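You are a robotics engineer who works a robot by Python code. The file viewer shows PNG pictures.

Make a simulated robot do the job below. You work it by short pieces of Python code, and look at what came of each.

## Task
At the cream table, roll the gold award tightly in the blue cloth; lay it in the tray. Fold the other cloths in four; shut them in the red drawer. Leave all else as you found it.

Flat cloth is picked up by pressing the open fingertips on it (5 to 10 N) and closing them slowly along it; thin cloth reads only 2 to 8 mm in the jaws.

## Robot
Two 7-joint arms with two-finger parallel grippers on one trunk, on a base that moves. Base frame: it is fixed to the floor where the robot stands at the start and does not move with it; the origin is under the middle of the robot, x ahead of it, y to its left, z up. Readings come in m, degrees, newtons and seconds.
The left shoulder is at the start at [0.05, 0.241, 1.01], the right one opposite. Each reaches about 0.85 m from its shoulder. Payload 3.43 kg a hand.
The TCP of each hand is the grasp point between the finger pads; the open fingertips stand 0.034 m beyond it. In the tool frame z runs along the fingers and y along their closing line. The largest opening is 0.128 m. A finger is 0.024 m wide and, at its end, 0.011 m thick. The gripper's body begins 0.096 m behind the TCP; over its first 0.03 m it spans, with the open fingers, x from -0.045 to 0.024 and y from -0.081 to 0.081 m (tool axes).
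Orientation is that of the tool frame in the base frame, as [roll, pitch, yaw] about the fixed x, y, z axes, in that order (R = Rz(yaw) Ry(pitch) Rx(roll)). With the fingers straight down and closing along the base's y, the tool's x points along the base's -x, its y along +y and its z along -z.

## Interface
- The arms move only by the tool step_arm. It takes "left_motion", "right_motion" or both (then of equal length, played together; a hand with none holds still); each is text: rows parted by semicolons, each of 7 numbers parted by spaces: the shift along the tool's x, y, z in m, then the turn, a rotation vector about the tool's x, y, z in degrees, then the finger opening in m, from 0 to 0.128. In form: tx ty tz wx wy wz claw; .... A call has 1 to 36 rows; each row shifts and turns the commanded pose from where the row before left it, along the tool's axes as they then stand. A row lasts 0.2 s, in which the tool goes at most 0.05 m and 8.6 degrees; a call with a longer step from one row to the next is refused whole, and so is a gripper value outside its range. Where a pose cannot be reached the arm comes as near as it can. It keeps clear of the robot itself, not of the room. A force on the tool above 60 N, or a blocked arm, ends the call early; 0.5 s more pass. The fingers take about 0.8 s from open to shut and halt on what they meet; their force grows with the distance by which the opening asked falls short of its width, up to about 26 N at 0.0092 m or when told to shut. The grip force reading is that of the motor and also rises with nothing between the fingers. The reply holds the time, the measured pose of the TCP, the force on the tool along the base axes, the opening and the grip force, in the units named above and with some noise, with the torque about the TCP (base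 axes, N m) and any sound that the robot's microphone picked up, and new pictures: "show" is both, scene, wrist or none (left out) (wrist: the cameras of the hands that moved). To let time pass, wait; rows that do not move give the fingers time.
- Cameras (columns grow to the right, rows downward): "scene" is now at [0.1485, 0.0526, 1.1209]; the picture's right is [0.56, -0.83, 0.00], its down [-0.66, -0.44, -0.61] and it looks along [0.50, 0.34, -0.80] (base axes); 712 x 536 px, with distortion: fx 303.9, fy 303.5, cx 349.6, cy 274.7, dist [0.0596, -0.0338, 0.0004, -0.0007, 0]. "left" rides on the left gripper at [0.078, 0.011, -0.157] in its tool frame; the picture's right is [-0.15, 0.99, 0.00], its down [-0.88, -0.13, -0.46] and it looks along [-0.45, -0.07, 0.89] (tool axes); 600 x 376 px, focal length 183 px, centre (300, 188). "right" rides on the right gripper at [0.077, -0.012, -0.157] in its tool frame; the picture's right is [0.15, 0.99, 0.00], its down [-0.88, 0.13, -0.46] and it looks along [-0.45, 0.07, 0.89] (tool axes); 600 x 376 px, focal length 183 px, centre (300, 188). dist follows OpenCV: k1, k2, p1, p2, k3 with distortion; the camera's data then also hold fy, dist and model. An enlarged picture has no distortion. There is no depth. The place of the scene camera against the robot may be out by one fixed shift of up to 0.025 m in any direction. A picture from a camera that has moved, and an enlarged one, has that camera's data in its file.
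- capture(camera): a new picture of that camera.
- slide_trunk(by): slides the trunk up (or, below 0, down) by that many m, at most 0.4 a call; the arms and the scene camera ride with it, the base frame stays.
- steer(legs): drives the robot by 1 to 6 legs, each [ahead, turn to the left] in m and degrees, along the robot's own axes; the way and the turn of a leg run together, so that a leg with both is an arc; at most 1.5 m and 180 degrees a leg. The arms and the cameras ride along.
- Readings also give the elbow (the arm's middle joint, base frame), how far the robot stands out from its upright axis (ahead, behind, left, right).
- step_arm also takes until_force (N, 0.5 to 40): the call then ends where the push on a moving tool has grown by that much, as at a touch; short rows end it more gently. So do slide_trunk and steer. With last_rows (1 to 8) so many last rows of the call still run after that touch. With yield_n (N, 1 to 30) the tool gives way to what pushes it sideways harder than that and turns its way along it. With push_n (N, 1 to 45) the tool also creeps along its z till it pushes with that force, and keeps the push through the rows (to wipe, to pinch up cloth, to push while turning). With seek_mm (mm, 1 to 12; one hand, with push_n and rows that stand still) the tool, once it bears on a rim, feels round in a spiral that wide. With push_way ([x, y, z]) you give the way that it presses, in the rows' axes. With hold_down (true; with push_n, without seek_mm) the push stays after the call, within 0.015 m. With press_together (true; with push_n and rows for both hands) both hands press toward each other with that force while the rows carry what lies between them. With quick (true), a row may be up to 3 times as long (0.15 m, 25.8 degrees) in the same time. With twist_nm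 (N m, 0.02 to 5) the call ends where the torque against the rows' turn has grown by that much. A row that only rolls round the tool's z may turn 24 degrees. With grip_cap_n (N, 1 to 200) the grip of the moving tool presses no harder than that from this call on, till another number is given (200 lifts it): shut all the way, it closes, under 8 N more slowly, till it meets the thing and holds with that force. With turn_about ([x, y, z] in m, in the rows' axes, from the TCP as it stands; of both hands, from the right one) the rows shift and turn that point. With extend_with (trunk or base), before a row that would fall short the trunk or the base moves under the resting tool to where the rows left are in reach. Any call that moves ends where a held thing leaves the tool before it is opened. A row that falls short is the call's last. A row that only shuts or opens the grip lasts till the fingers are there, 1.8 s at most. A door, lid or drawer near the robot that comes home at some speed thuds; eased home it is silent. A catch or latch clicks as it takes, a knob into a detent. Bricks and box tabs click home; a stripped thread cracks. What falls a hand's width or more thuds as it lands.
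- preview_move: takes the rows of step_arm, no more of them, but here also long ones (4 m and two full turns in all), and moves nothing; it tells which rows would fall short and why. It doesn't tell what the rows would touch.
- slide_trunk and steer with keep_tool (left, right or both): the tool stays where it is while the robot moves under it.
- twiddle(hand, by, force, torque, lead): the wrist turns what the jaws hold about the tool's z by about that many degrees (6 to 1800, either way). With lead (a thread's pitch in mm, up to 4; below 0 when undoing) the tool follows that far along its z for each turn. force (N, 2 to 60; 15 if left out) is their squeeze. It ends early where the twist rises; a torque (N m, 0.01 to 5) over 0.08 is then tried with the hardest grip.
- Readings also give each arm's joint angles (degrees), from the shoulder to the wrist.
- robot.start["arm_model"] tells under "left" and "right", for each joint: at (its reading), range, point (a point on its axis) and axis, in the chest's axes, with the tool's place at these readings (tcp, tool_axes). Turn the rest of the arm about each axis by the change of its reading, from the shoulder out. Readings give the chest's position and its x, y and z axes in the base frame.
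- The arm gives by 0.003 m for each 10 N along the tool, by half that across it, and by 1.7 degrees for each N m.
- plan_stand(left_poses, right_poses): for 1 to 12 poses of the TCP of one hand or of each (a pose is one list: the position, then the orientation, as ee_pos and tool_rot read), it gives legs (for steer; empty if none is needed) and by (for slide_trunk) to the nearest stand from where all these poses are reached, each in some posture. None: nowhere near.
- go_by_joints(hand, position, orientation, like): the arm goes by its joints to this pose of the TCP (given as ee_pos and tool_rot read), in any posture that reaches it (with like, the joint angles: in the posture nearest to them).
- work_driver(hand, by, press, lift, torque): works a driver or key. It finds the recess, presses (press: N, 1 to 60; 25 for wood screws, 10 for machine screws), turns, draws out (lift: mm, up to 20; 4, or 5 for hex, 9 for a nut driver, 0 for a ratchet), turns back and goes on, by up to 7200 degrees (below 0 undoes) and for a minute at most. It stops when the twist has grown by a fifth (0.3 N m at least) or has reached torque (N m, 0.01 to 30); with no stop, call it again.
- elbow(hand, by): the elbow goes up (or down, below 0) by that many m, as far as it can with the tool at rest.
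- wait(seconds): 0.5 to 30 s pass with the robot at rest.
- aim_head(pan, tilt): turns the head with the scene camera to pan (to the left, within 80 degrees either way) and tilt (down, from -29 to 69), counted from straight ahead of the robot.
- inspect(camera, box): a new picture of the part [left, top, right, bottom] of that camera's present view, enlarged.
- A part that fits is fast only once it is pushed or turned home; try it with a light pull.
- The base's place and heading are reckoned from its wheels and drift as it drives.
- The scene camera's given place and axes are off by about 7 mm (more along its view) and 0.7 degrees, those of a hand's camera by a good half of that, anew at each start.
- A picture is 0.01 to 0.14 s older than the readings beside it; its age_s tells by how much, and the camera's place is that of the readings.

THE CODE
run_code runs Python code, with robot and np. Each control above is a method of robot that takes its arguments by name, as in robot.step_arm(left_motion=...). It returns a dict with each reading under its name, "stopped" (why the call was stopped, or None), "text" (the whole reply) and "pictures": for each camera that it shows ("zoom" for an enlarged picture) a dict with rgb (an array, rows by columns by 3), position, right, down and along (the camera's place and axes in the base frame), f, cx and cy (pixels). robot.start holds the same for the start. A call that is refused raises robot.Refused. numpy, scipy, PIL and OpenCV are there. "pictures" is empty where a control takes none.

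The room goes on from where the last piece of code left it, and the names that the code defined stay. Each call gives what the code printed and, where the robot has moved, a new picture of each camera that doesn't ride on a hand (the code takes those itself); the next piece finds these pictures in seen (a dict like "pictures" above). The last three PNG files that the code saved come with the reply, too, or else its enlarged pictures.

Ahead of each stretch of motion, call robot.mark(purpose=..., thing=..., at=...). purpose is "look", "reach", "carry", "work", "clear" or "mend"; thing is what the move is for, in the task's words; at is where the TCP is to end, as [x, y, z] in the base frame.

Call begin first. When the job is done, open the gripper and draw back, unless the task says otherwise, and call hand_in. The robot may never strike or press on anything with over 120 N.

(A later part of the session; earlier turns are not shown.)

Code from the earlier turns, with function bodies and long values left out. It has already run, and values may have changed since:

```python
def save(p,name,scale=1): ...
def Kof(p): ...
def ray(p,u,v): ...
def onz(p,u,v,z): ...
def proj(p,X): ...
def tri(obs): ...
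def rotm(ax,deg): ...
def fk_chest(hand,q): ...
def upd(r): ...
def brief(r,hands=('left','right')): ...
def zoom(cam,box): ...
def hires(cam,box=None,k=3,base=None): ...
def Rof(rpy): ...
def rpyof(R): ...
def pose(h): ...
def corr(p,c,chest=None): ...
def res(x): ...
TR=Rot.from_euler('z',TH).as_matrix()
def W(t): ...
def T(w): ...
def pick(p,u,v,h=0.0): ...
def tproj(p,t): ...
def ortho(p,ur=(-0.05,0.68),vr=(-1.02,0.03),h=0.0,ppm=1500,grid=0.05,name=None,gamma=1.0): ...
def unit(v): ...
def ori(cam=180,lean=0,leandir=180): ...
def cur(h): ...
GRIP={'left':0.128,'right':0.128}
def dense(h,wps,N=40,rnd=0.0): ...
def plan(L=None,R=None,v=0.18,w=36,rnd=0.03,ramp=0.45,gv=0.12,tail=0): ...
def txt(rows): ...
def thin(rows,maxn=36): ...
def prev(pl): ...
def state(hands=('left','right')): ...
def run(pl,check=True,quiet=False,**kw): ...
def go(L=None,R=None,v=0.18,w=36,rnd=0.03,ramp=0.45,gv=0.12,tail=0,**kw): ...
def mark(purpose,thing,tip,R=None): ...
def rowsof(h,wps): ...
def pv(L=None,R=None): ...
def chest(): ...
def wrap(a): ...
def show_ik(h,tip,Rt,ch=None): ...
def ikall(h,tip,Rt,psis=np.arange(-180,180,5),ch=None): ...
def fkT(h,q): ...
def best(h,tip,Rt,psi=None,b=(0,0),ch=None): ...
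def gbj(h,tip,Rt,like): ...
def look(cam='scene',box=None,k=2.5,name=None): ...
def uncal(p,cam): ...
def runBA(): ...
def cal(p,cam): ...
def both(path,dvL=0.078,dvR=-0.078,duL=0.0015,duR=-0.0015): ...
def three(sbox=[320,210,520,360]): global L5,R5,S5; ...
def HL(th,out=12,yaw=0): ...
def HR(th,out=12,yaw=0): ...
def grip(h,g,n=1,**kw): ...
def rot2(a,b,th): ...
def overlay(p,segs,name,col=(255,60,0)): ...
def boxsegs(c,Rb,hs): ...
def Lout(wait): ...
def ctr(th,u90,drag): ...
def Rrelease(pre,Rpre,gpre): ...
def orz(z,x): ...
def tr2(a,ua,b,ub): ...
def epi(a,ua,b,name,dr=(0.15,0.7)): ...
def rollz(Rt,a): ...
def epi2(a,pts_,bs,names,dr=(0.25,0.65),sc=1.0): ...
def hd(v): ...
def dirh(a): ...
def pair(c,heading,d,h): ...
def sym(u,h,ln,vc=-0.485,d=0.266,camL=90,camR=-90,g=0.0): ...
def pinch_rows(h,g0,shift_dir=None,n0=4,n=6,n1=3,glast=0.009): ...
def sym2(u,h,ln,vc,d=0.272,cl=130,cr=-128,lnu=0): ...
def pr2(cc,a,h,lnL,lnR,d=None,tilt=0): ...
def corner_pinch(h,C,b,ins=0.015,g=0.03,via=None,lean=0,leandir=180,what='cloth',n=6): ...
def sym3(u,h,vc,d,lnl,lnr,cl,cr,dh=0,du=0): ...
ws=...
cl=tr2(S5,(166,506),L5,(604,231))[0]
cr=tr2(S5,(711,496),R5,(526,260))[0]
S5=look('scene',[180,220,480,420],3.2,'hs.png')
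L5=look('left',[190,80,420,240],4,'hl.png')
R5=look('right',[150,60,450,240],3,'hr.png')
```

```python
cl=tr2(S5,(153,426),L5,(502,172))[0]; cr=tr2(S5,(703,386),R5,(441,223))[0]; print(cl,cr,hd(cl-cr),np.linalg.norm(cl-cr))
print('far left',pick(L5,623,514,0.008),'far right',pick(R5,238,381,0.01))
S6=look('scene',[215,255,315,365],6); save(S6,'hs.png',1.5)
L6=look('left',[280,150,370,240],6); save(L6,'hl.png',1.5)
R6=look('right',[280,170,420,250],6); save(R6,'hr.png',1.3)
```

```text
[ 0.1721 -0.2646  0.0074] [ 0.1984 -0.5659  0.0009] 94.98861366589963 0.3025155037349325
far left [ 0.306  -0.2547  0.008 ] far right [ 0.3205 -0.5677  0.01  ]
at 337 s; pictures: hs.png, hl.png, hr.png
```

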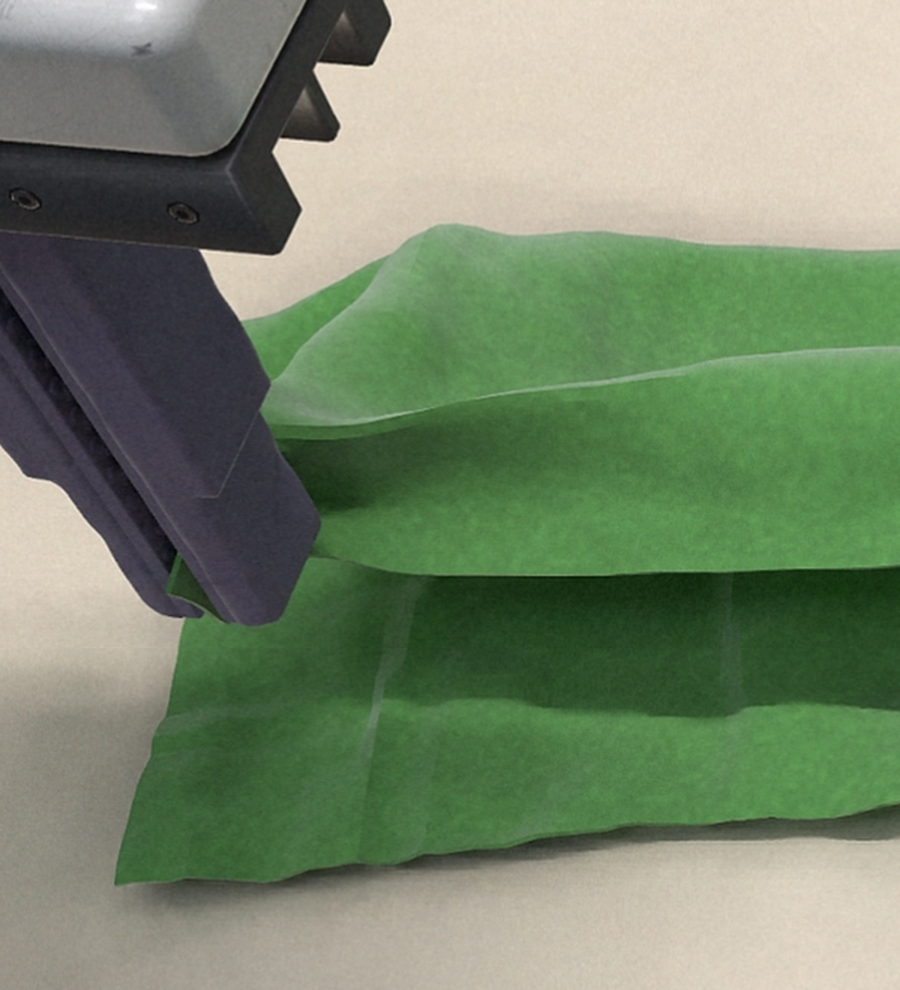

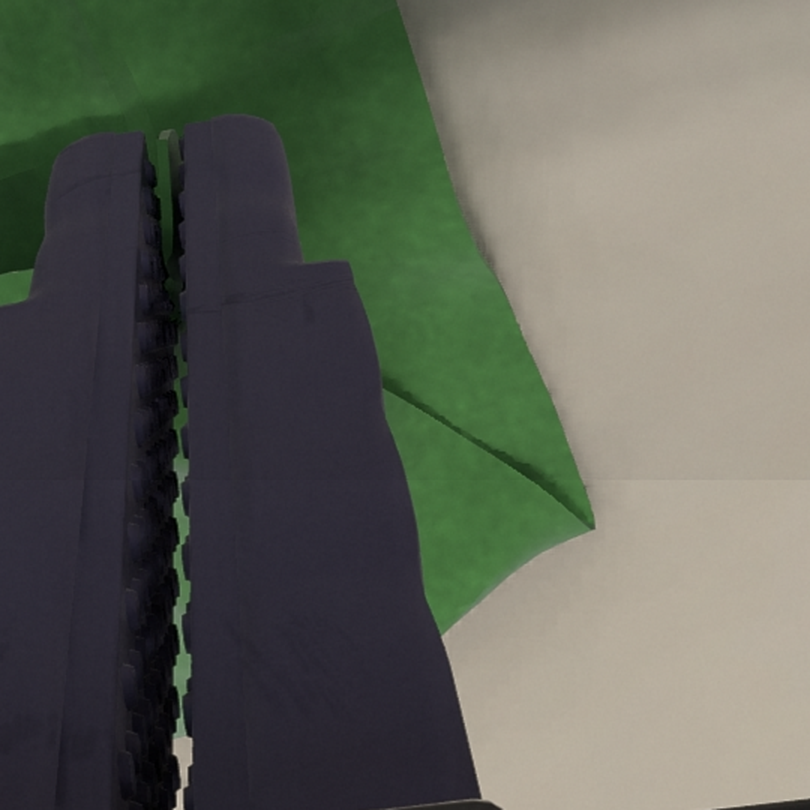

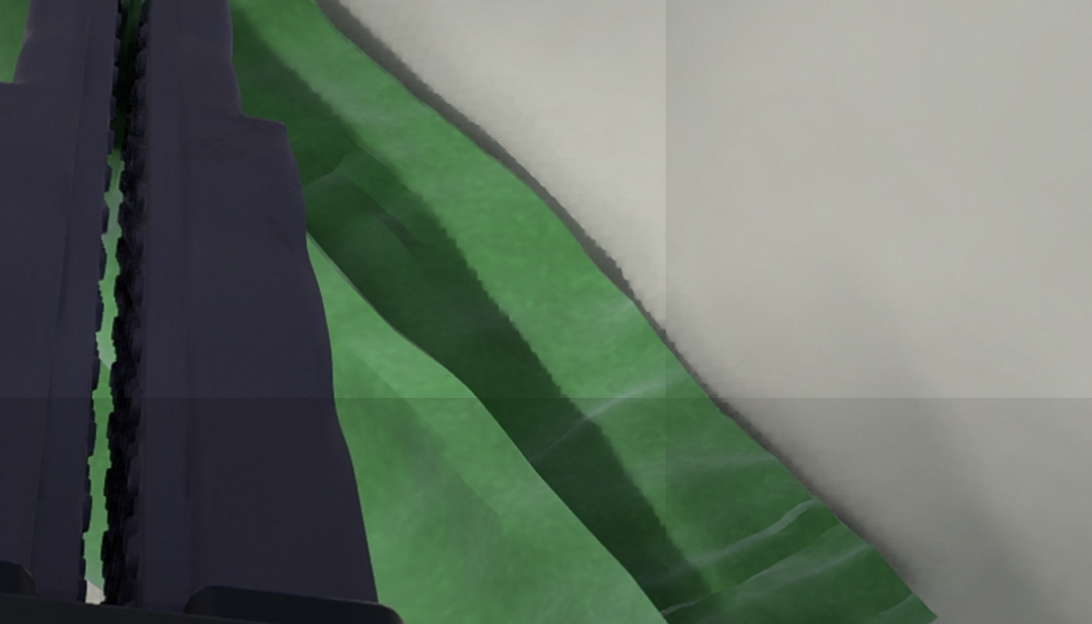

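```python
import inspect as _i
state('LR') if False else None
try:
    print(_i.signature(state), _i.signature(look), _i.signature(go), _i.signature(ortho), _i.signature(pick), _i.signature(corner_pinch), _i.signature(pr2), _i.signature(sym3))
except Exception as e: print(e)
state()
print(GRIP)
p=look('scene',[100,60,620,420],2,'g1.png')
```

```text
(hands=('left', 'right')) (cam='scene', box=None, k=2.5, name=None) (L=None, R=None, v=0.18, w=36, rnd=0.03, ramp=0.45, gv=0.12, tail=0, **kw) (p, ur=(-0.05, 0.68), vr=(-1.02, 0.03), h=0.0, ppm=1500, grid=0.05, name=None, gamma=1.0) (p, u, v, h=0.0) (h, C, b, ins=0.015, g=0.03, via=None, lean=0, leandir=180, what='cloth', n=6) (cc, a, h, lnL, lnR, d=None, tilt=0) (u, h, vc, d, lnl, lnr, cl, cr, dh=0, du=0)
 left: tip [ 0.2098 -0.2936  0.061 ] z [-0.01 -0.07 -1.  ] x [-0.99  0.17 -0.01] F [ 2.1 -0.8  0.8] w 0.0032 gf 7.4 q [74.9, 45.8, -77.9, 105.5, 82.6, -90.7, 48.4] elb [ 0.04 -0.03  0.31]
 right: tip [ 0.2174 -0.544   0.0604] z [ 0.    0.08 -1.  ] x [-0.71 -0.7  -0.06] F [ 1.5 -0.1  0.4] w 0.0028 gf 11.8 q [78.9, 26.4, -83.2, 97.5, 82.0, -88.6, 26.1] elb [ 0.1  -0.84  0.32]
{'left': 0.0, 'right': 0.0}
at 337 s; pictures: g1.png
```

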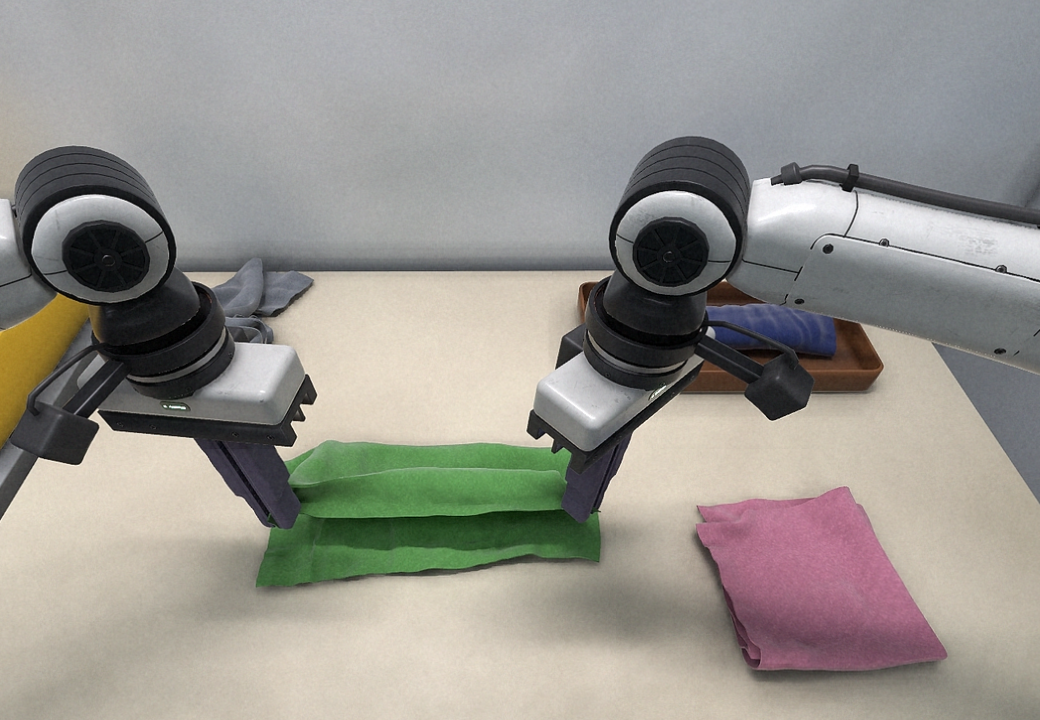

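```python
p=look('scene',[200,250,420,370],5,'g2.png')
pl_=look('left',None,2,'g3.png')
pr_=look('right',None,2,'g4.png')
```

```text
at 337 s; pictures: g2.png, g3.png, g4.png
```

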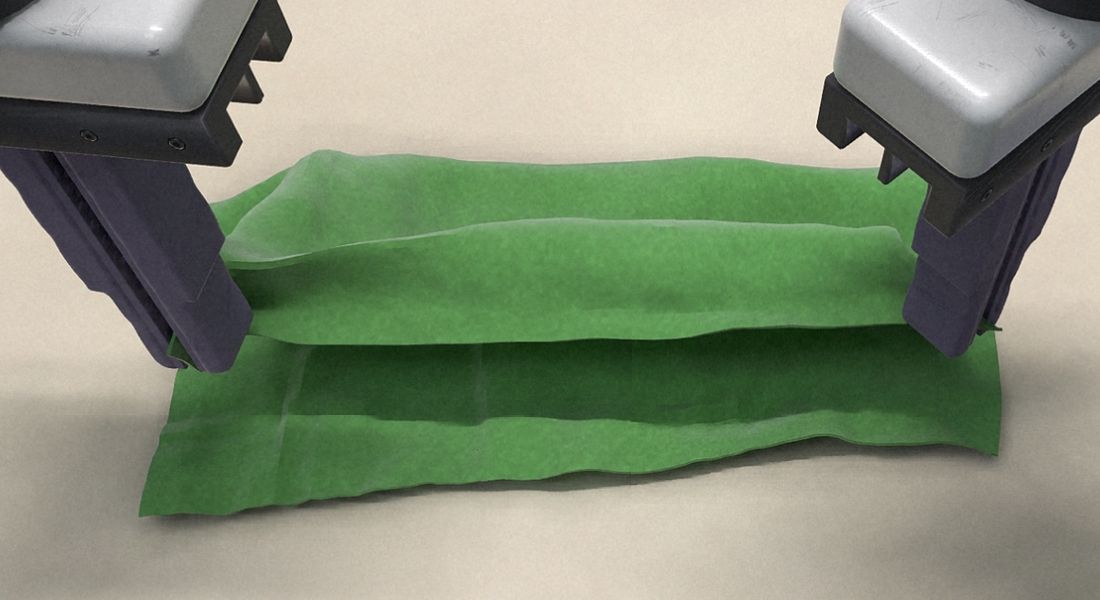

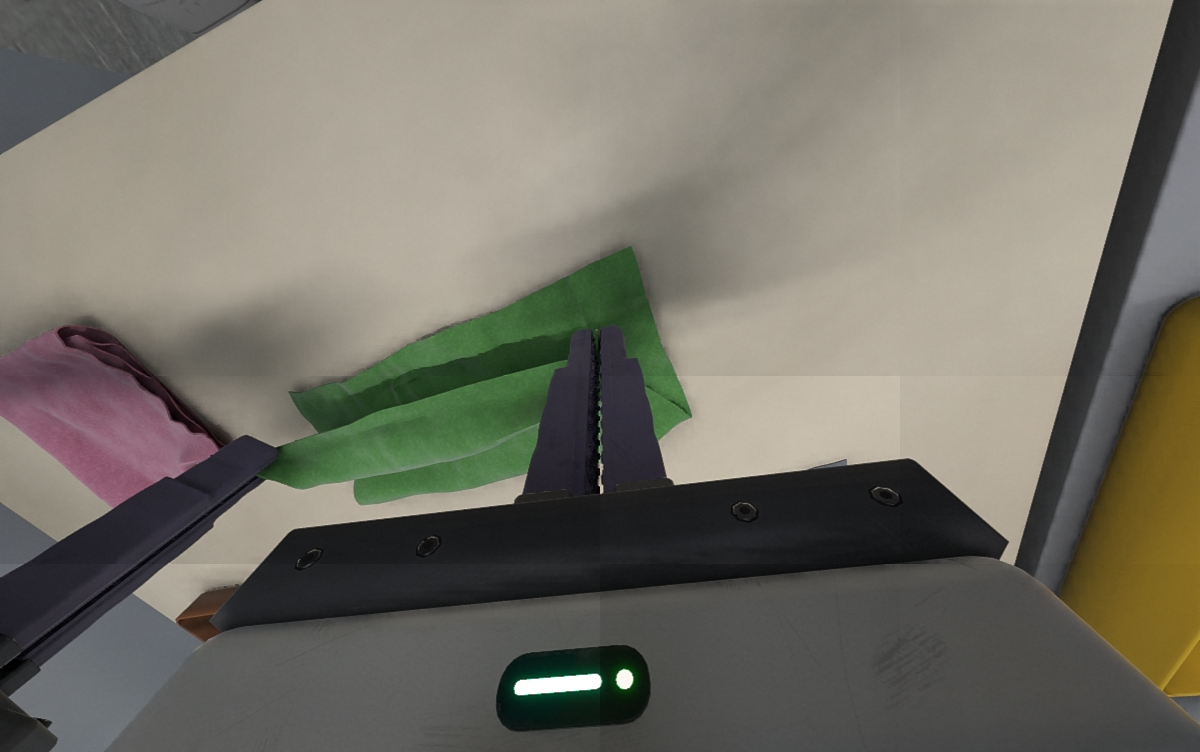

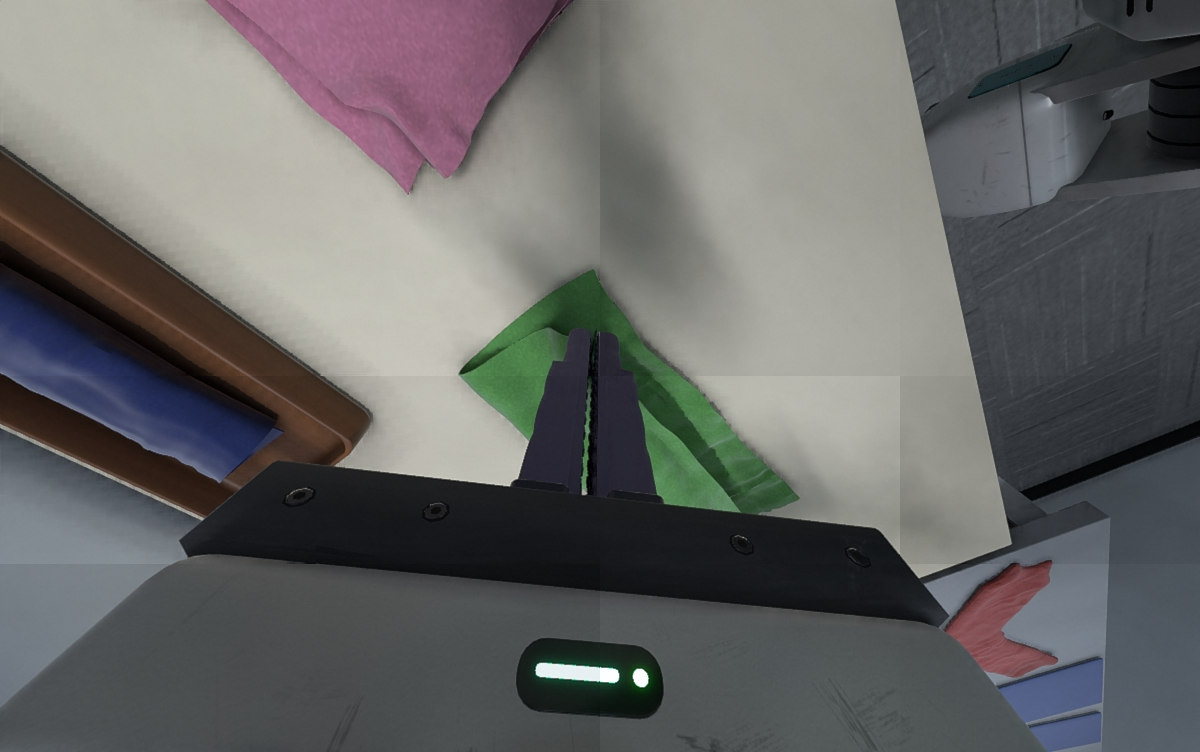

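```python
print('near-left', pick(p,139,516), pick(pl_,632,247))
print('near-right', pick(p,998,456), pick(pr_,595,269))
print('fold L', pick(pl_,691,415,0.003), 'hem', pick(pl_,648,388,0.003),'diag', pick(pl_,660,438,0.003))
print('vertex', [pick(p,320,152,h) for h in (0.005,0.015,0.025)])
print('fold mid', [pick(p,x,y,0.012) for x,y in ((450,160),(570,165),(700,158),(870,169))])
print('fold R', pick(pr_,459,374,0.005))
q=look('left',[300,150,400,250],6,'g5.png')
q2=look('right',[240,130,420,270],5,'g6.png')
```

```text
near-left [ 0.1755 -0.2614  0.    ] [ 0.1739 -0.2644  0.    ]
near-right [ 0.198  -0.5656  0.    ] [ 0.1979 -0.5653  0.    ]
fold L [ 0.3076 -0.2547  0.003 ] hem [ 0.275  -0.2805  0.003 ] diag [ 0.323  -0.2831  0.003 ]
vertex [array([ 0.3351, -0.2975,  0.005 ]), array([ 0.3271, -0.3011,  0.015 ]), array([ 0.3191, -0.3048,  0.025 ])]
fold mid [array([ 0.3251, -0.354 ,  0.012 ]), array([ 0.3223, -0.4032,  0.012 ]), array([ 0.3258, -0.456 ,  0.012 ]), array([ 0.3198, -0.525 ,  0.012 ])]
fold R [ 0.3236 -0.5664  0.005 ]
at 337 s; pictures: g5.png, g6.png
```

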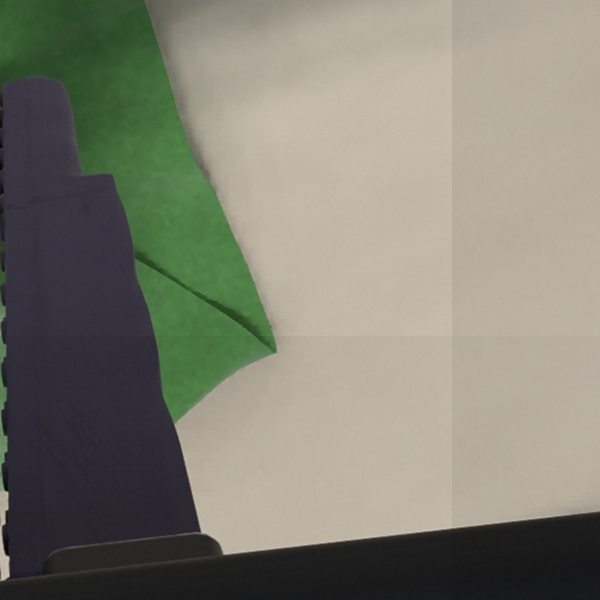

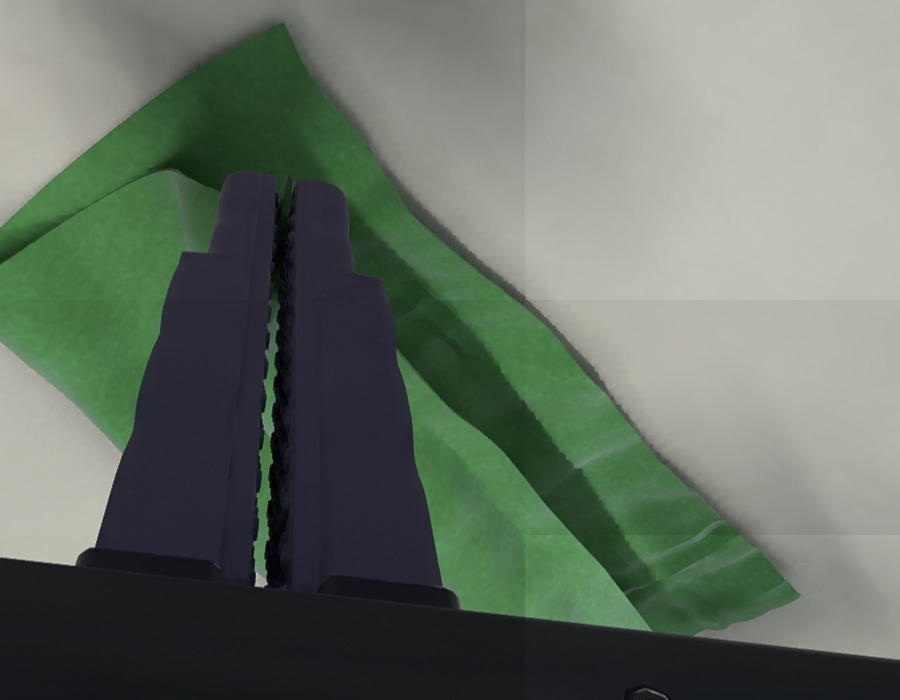

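```python
c0=np.array([0.186,-0.413,0]); e_=dirh(3.5)
def gw(s,h,lnb,lin,cl=170,cr=-135,d=0.256,rout=6):
    c=c0+e_*s; l,r_=pair(c,93.5,d,h)
    B=rotm(dirh(93.5),-lnb)
    return (l,B@ori(cl,lin,-90),0.0),(r_,B@ori(cr,rout,-90),0.0)
ws=[gw(0.075,0.115,3,3),gw(0.145,0.138,8,8),gw(0.215,0.10,14,12)]
print([w[0][1][:,2].round(2) for w in ws], [ (TR.T@w[0][1])[:,2].round(2) for w in ws])
pl=plan([w[0] for w in ws],[w[1] for w in ws],0.14,30,0.03,0.45,0.12,0)
print(prev(pl))
```

```text
[array([ 0.05,  0.06, -1.  ]), array([ 0.14,  0.15, -0.98]), array([ 0.24,  0.22, -0.95])] [array([ 0.06,  0.04, -1.  ]), array([ 0.17,  0.11, -0.98]), array([ 0.28,  0.17, -0.95])]
every row is in reach
at 337 s; pictures: scene
```

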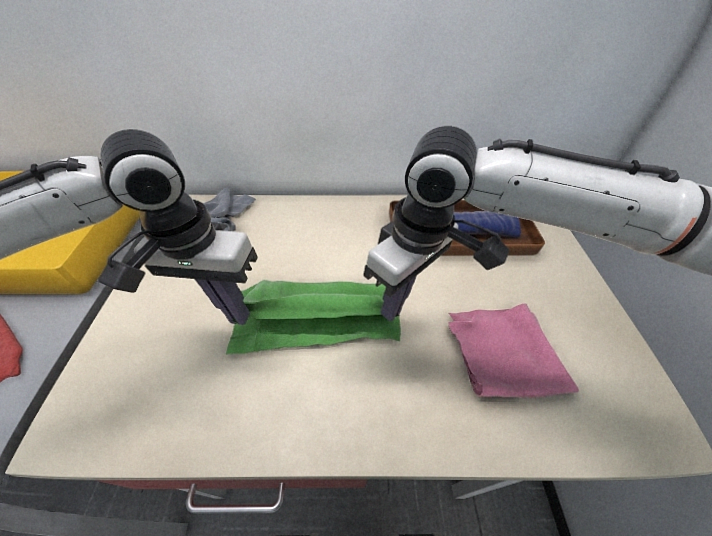

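```python
mark('mend','green cloth',ws[-1][0][0],ws[-1][0][1])
r=run(pl)
p=look('scene',[180,170,460,380],4,'g1.png')
pl_=look('left',[200,60,440,270],4,'g2.png')
pr_=look('right',[180,60,440,290],4,'g3.png')
```

```text
t=339.6 rows=11 stopped=None ["left joints allow a turn about the tool's z of: [210.0, -140.0]", "right joints allow a turn about the tool's z of: [170.0, -170.0]"]
 left: tip [ 0.3933 -0.2734  0.1006] z [ 0.24  0.22 -0.94] x [-0.96  0.18 -0.21] F [-0.9 -0.6  0.3] w 0.0032 gf 7.9 q [85.2, 23.9, -84.4, 70.3, 65.4, -91.1, 36.4] elb [ 0.1  -0.13  0.35]
 right: tip [ 0.4083 -0.527   0.1003] z [ 0.24  0.12 -0.96] x [-0.66 -0.71 -0.26] F [-0.2 -0.7  1.7] w 0.0028 gf 12.5 q [84.4, 11.5, -81.1, 58.9, 75.6, -79.1, 1.2] elb [ 0.12 -0.76  0.34]
at 340 s; pictures: scene, g1.png, g2.png, g3.png
```

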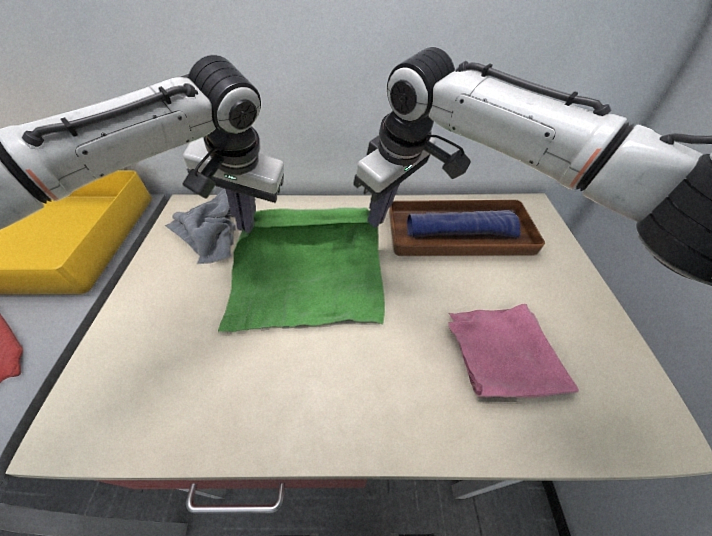

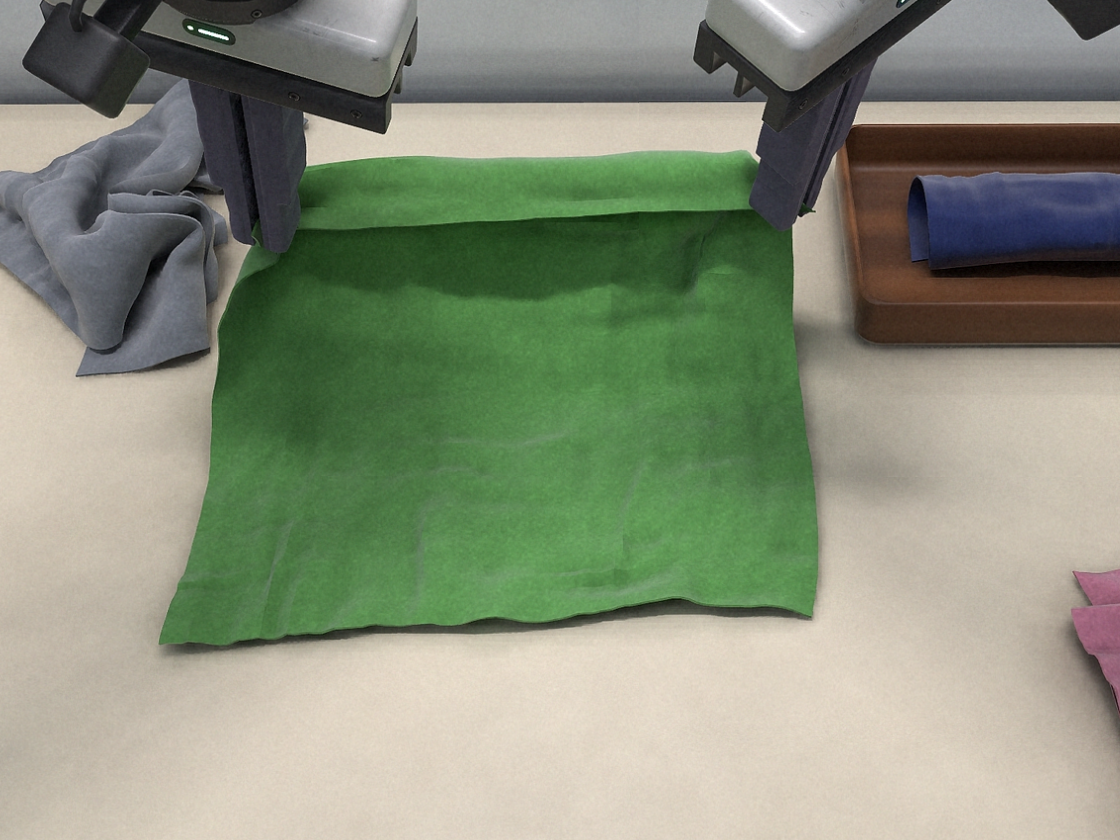

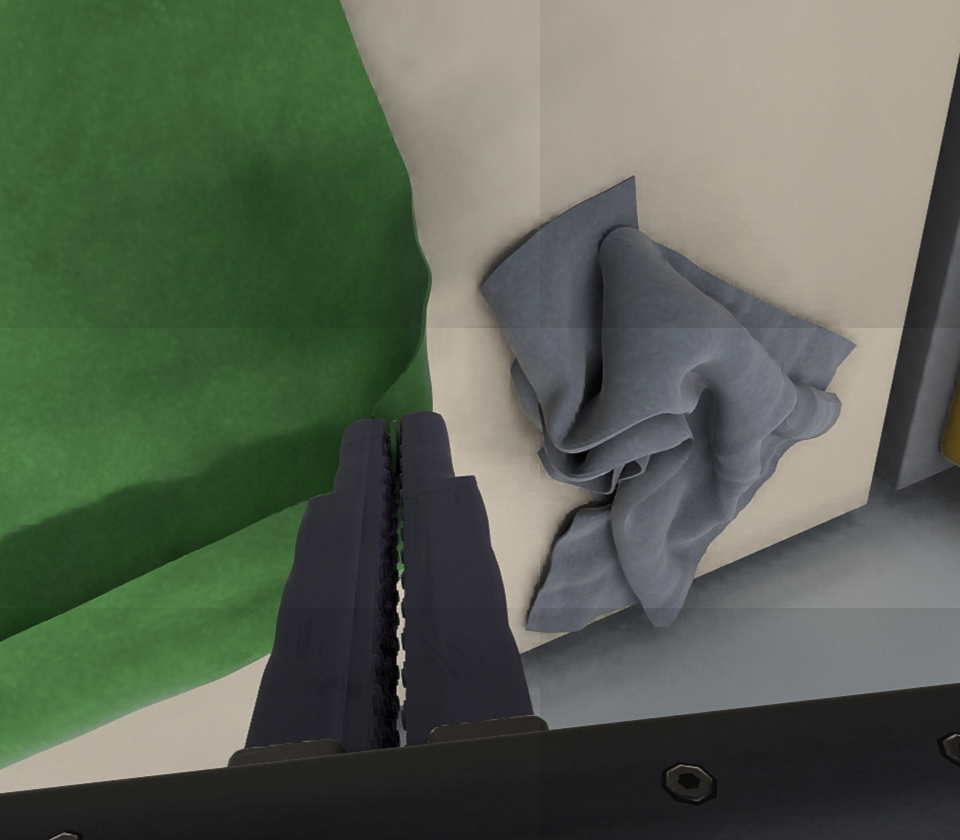

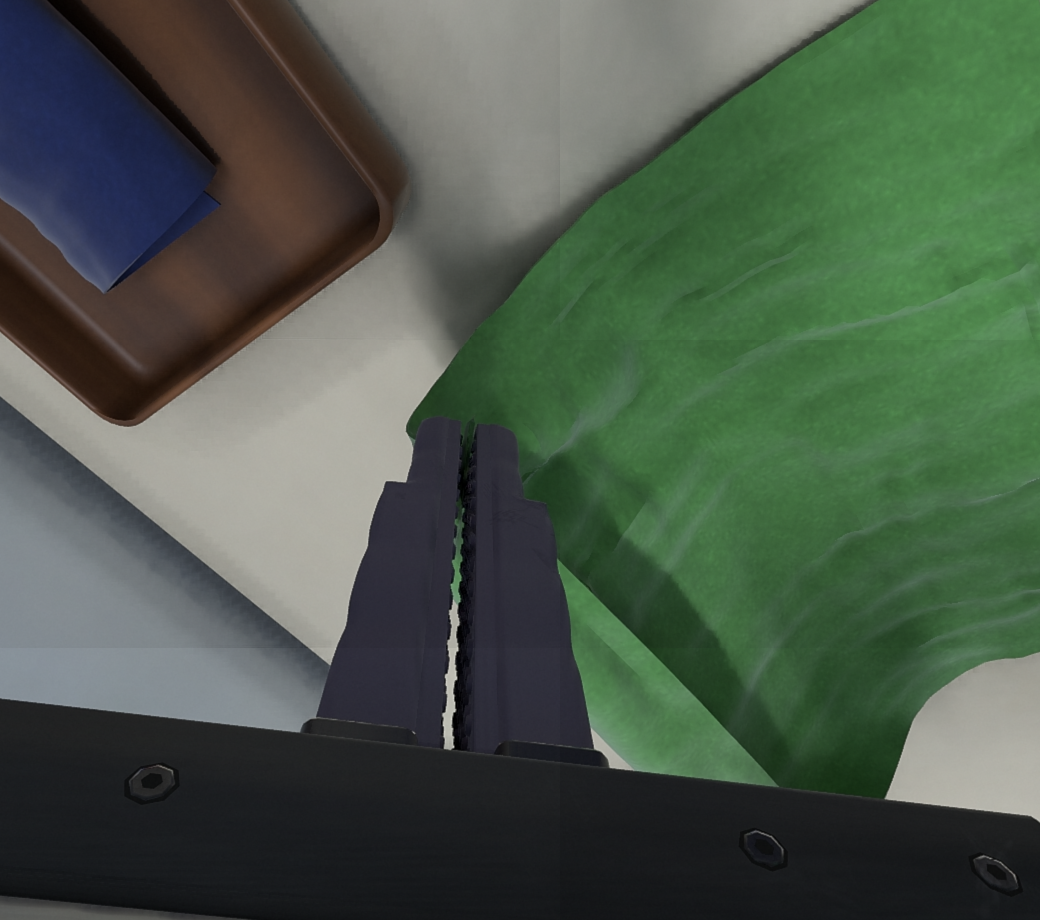

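```python
GL1=pl_; GS1=p
GL2=look('left',[280,80,440,250],6,'g4.png')
A=pick(p,160,644); B=pick(p,812,617); print(A,B,np.linalg.norm(A-B))
print('left hem',[pick(p,x,y,0.002) for x,y in ((185,575),(207,490),(212,410))])
print('right hem',[pick(p,x,y,0.002) for x,y in ((818,540),(812,470),(800,390))])
```

```text
[ 0.2197 -0.2354  0.    ] [ 0.2332 -0.5381  0.    ] 0.30303832250108353
left hem [array([ 0.256 , -0.2382,  0.002 ]), array([ 0.3066, -0.2362,  0.002 ]), array([ 0.3597, -0.2257,  0.002 ])]
right hem [array([ 0.2752, -0.5438,  0.002 ]), array([ 0.3182, -0.5439,  0.002 ]), array([ 0.3726, -0.5412,  0.002 ])]
at 340 s; pictures: g4.png
```

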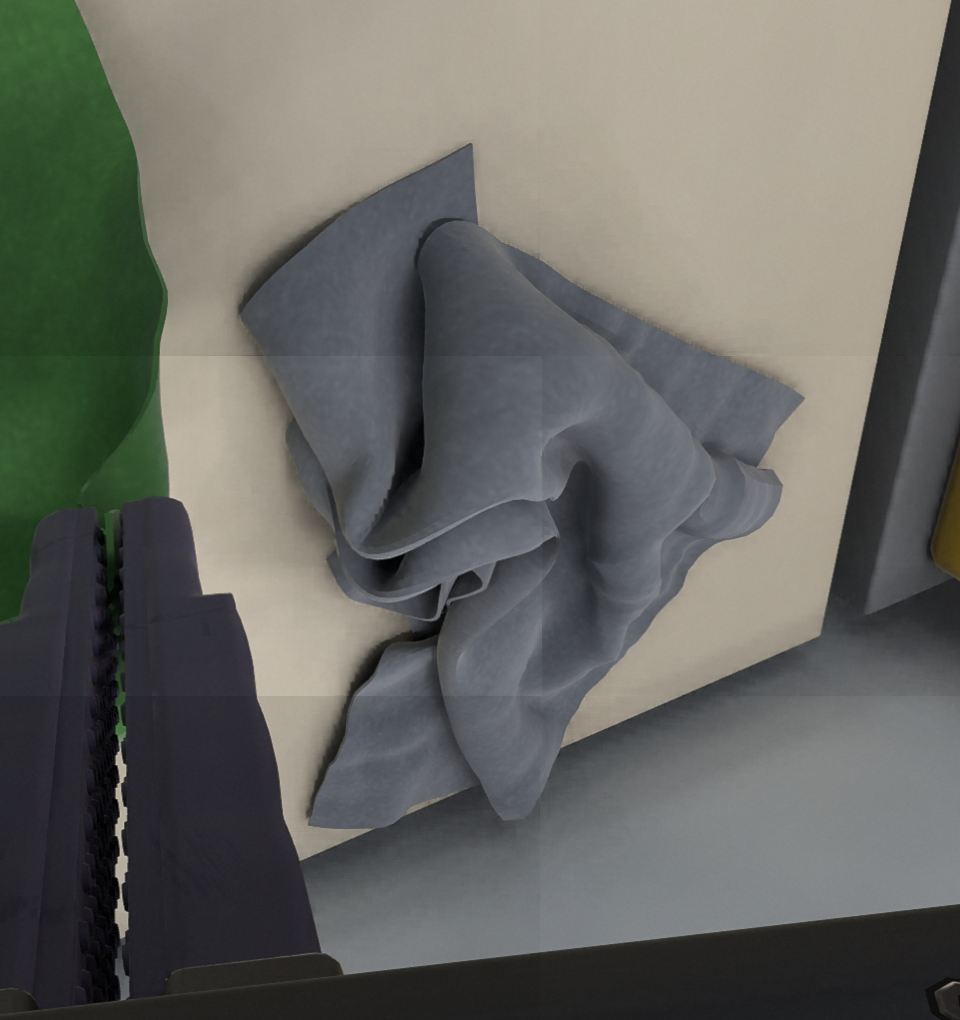

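```python
c0=np.array([0.2265,-0.3868-0.012,0]); e_=dirh(2.0)
def gw(s,h,lnb,lin,cl=170,cr=-135,d=0.256,rout=6):
    c=c0+e_*s; l,r_=pair(c,92.5,d,h)
    B=rotm(dirh(92.5),-lnb)
    return (l,B@ori(cl,lin,-90),0.0),(r_,B@ori(cr,rout,-90),0.0)
ws=[gw(0.11,0.10,14,14,168),gw(0.06,0.075,12,14,165),gw(0.028,0.035,10,12,160)]
mark('work','green cloth',ws[-1][0][0],ws[-1][0][1])
r=go([w[0] for w in ws],[w[1] for w in ws],v=0.10,w=30)
p=look('scene',[180,220,460,380],4,'g1.png')
pl_=look('left',[160,60,420,270],4,'g2.png')
pr_=look('right',[180,60,440,290],4,'g3.png')
```

```text
t=342.3 rows=11 stopped=None ["left joints allow a turn about the tool's z of: [220.0, -140.0]", "right joints allow a turn about the tool's z of: [170.0, -200.0]"]
 left: tip [ 0.2484 -0.2696  0.0352] z [ 0.17  0.22 -0.96] x [-0.94  0.33 -0.09] F [ 1.5 -0.3  0.4] w 0.0032 gf 8.2 q [78.7, 38.5, -89.3, 104.3, 65.9, -93.5, 47.1] elb [ 0.06 -0.06  0.32]
 right: tip [ 0.26   -0.5248  0.0352] z [ 0.17  0.11 -0.98] x [-0.69 -0.7  -0.2 ] F [1.8 0.8 0. ] w 0.0028 gf 12.4 q [76.8, 24.5, -85.8, 96.2, 70.5, -80.8, 26.9] elb [ 0.1  -0.83  0.3 ]
at 343 s; pictures: scene, g1.png, g2.png, g3.png
```

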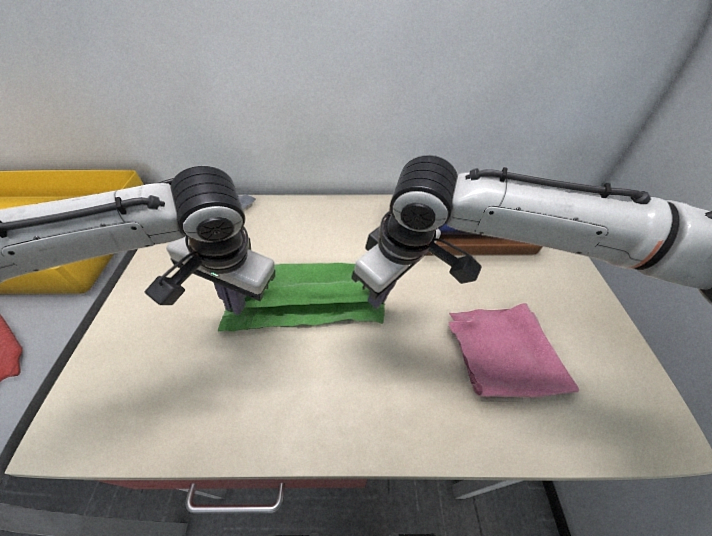

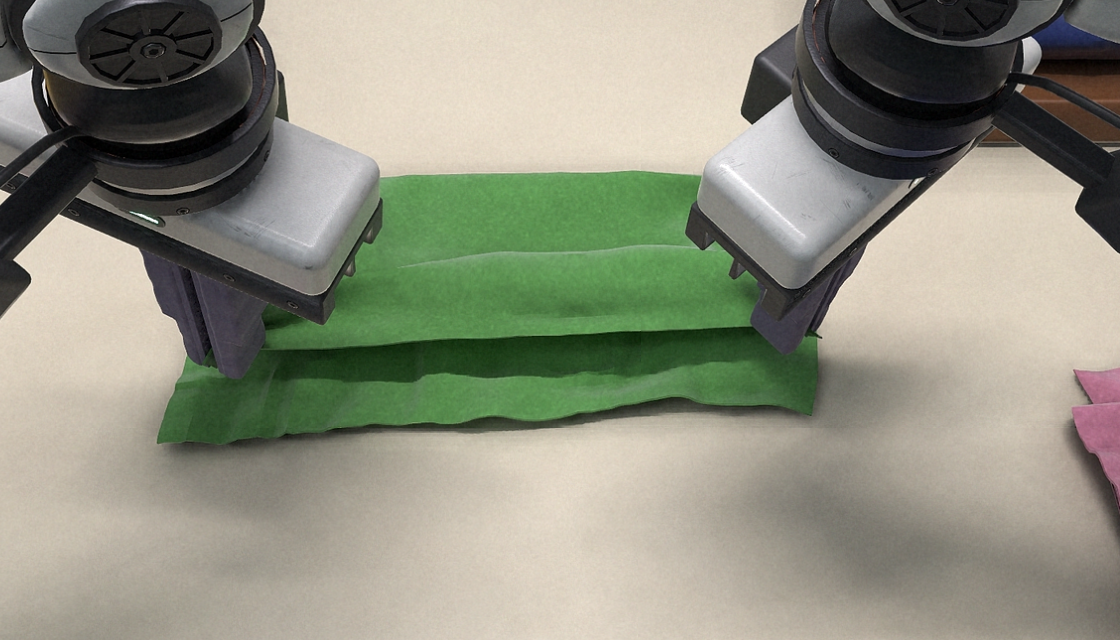

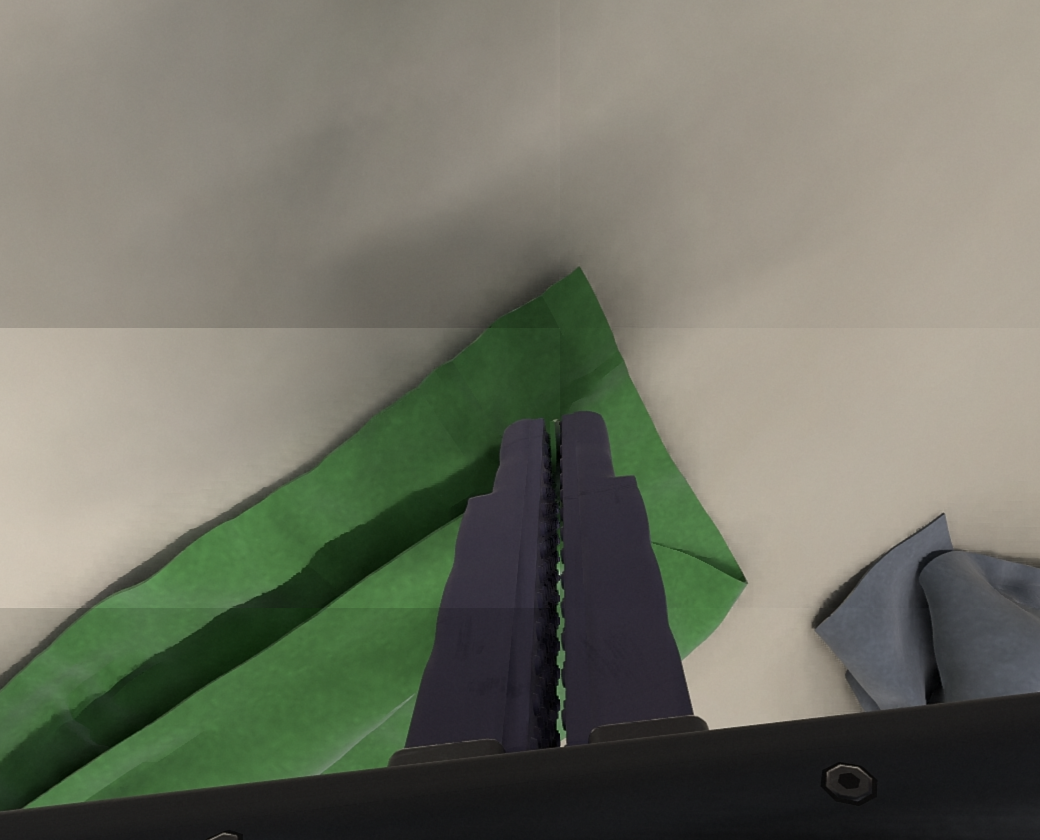

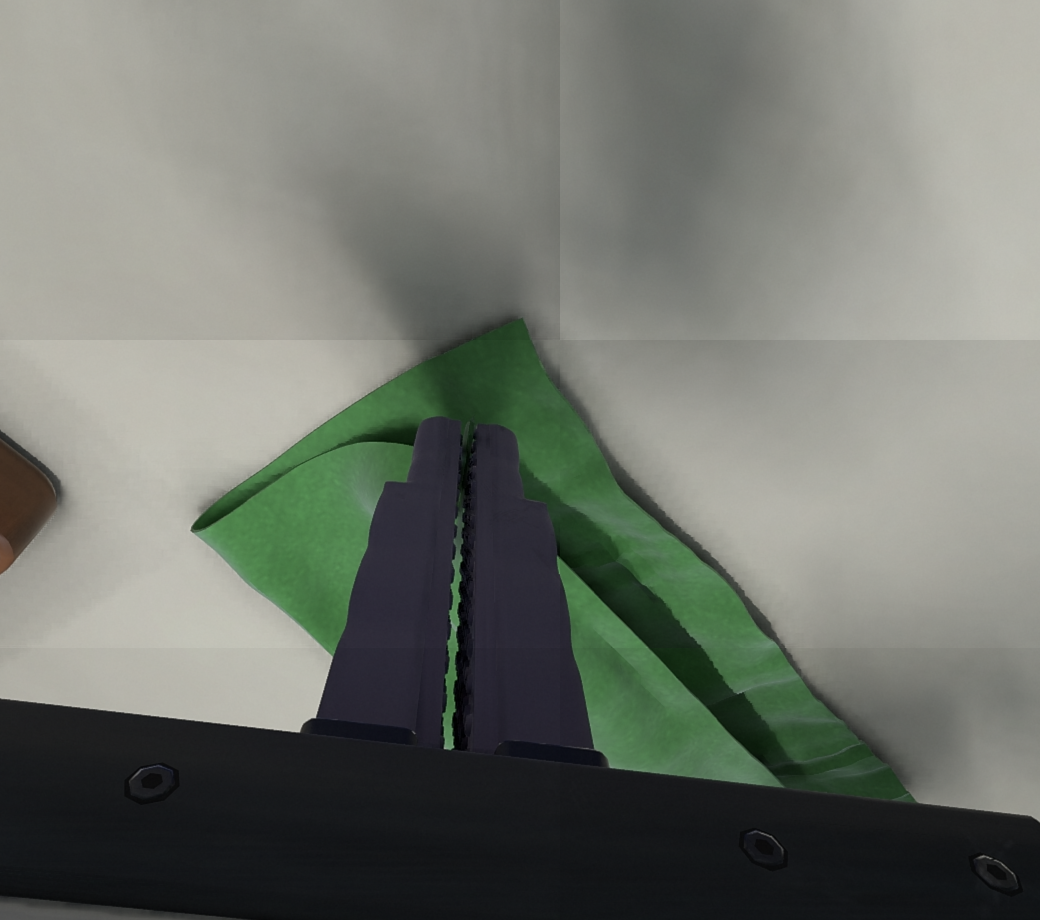

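```python
print('near-left', pick(p,157,443), pick(pl_,580,267))
print('near-right', pick(p,812,415), pick(pr_,522,319))
print('fold L', pick(pl_,747,582,0.003), 'hem', pick(pl_,652,542,0.005),'diag', pick(pl_,683,660,0.005))
print('fold mid', [pick(p,x,y,0.012) for x,y in ((385,177),(450,174),(570,173),(700,175))])
print('fold R', pick(pr_,192,528,0.005))
print('top edge', [pick(p,x,y,0.035) for x,y in ((270,350),(450,340),(620,330),(750,326))])
print('R corner', pick(p,822,336,0.04))
q=look('scene',[210,270,290,335],8,'g4.png')
```

```text
near-left [ 0.2195 -0.2346  0.    ] [ 0.2182 -0.2361  0.    ]
near-right [ 0.2335 -0.5381  0.    ] [ 0.2342 -0.5384  0.    ]
fold L [ 0.3593 -0.2297  0.003 ] hem [ 0.3159 -0.2555  0.005 ] diag [ 0.3769 -0.2668  0.005 ]
fold mid [array([ 0.3729, -0.3187,  0.012 ]), array([ 0.3749, -0.3532,  0.012 ]), array([ 0.3753, -0.4175,  0.012 ]), array([ 0.3736, -0.4871,  0.012 ])]
fold R [ 0.3777 -0.5424  0.005 ]
top edge [array([ 0.2474, -0.2901,  0.035 ]), array([ 0.2526, -0.3714,  0.035 ]), array([ 0.2579, -0.4489,  0.035 ]), array([ 0.2599, -0.5087,  0.035 ])]
R corner [ 0.2509 -0.5407  0.04  ]
at 343 s; pictures: g4.png
```

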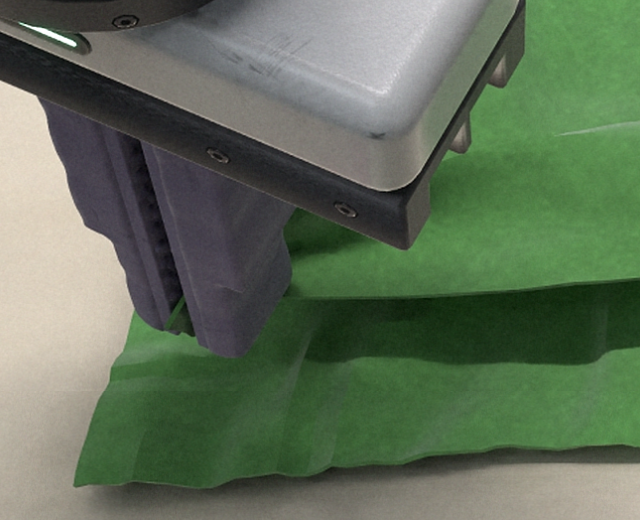

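```python
c0=np.array([0.2265,-0.3868-0.009,0])
w1=gw(0.012,0.024,8,10,156,d=0.258); w2=gw(0.006,0.010,6,8,152,d=0.258)
mark('work','green cloth',w2[0][0],w2[0][1])
r=go([w1[0],w2[0]],[w1[1],w2[1]],v=0.06,w=25,quiet=True)
GRIP['left']=0.0032; GRIP['right']=0.0028
def og(w,g,dh=0,du=0): return (np.array(w[0])+[du,0,dh],w[1],g)
mark('clear','green cloth',w2[0][0]+[0,0,0.1],w2[0][1])
r=upd(robot.step_arm(left_motion='0 0 0 0 0 0 0.016; 0 0 0 0 0 0 0.03',right_motion='0 0 0 0 0 0 0.016; 0 0 0 0 0 0 0.03')); GRIP['left']=GRIP['right']=0.03
r=go([og(w2[0],0.034,0.035),(np.array([0.21,-0.27,0.11]),ori(165,4,90),0.044)],[og(w2[1],0.034,0.035),(np.array([0.27,-0.53,0.11]),ori(-110,6,-90),0.044)],v=0.14,w=36)
p=look('scene',[180,220,460,380],4,'g1.png')
pl_=look('left',[160,60,420,270],4,'g2.png')
pr_=look('right',[180,60,440,290],4,'g3.png')
```

```text
t=351.9 rows=8 stopped=None ["left joints allow a turn about the tool's z of: [210.0, -130.0]", "right joints allow a turn about the tool's z of: [180.0, -160.0]"]
 left: tip [ 0.2101 -0.27    0.1102] z [-0.   -0.08 -1.  ] x [-0.97  0.26 -0.02] F [ 1.1 -0.2 -1.1] w 0.042 gf 0.0 q [82.3, 50.0, -78.2, 106.3, 89.6, -93.6, 40.5] elb [ 0.03 -0.02  0.34]
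 right: tip [ 0.2704 -0.5298  0.1103] z [ 0.    0.11 -0.99] x [-0.34 -0.93 -0.1 ] F [1.6 0.1 0.2] w 0.0437 gf 0.0 q [84.7, 20.7, -80.6, 83.4, 87.0, -91.3, -7.4] elb [ 0.11 -0.81  0.34]
at 352 s; pictures: scene, g1.png, g2.png, g3.png
```

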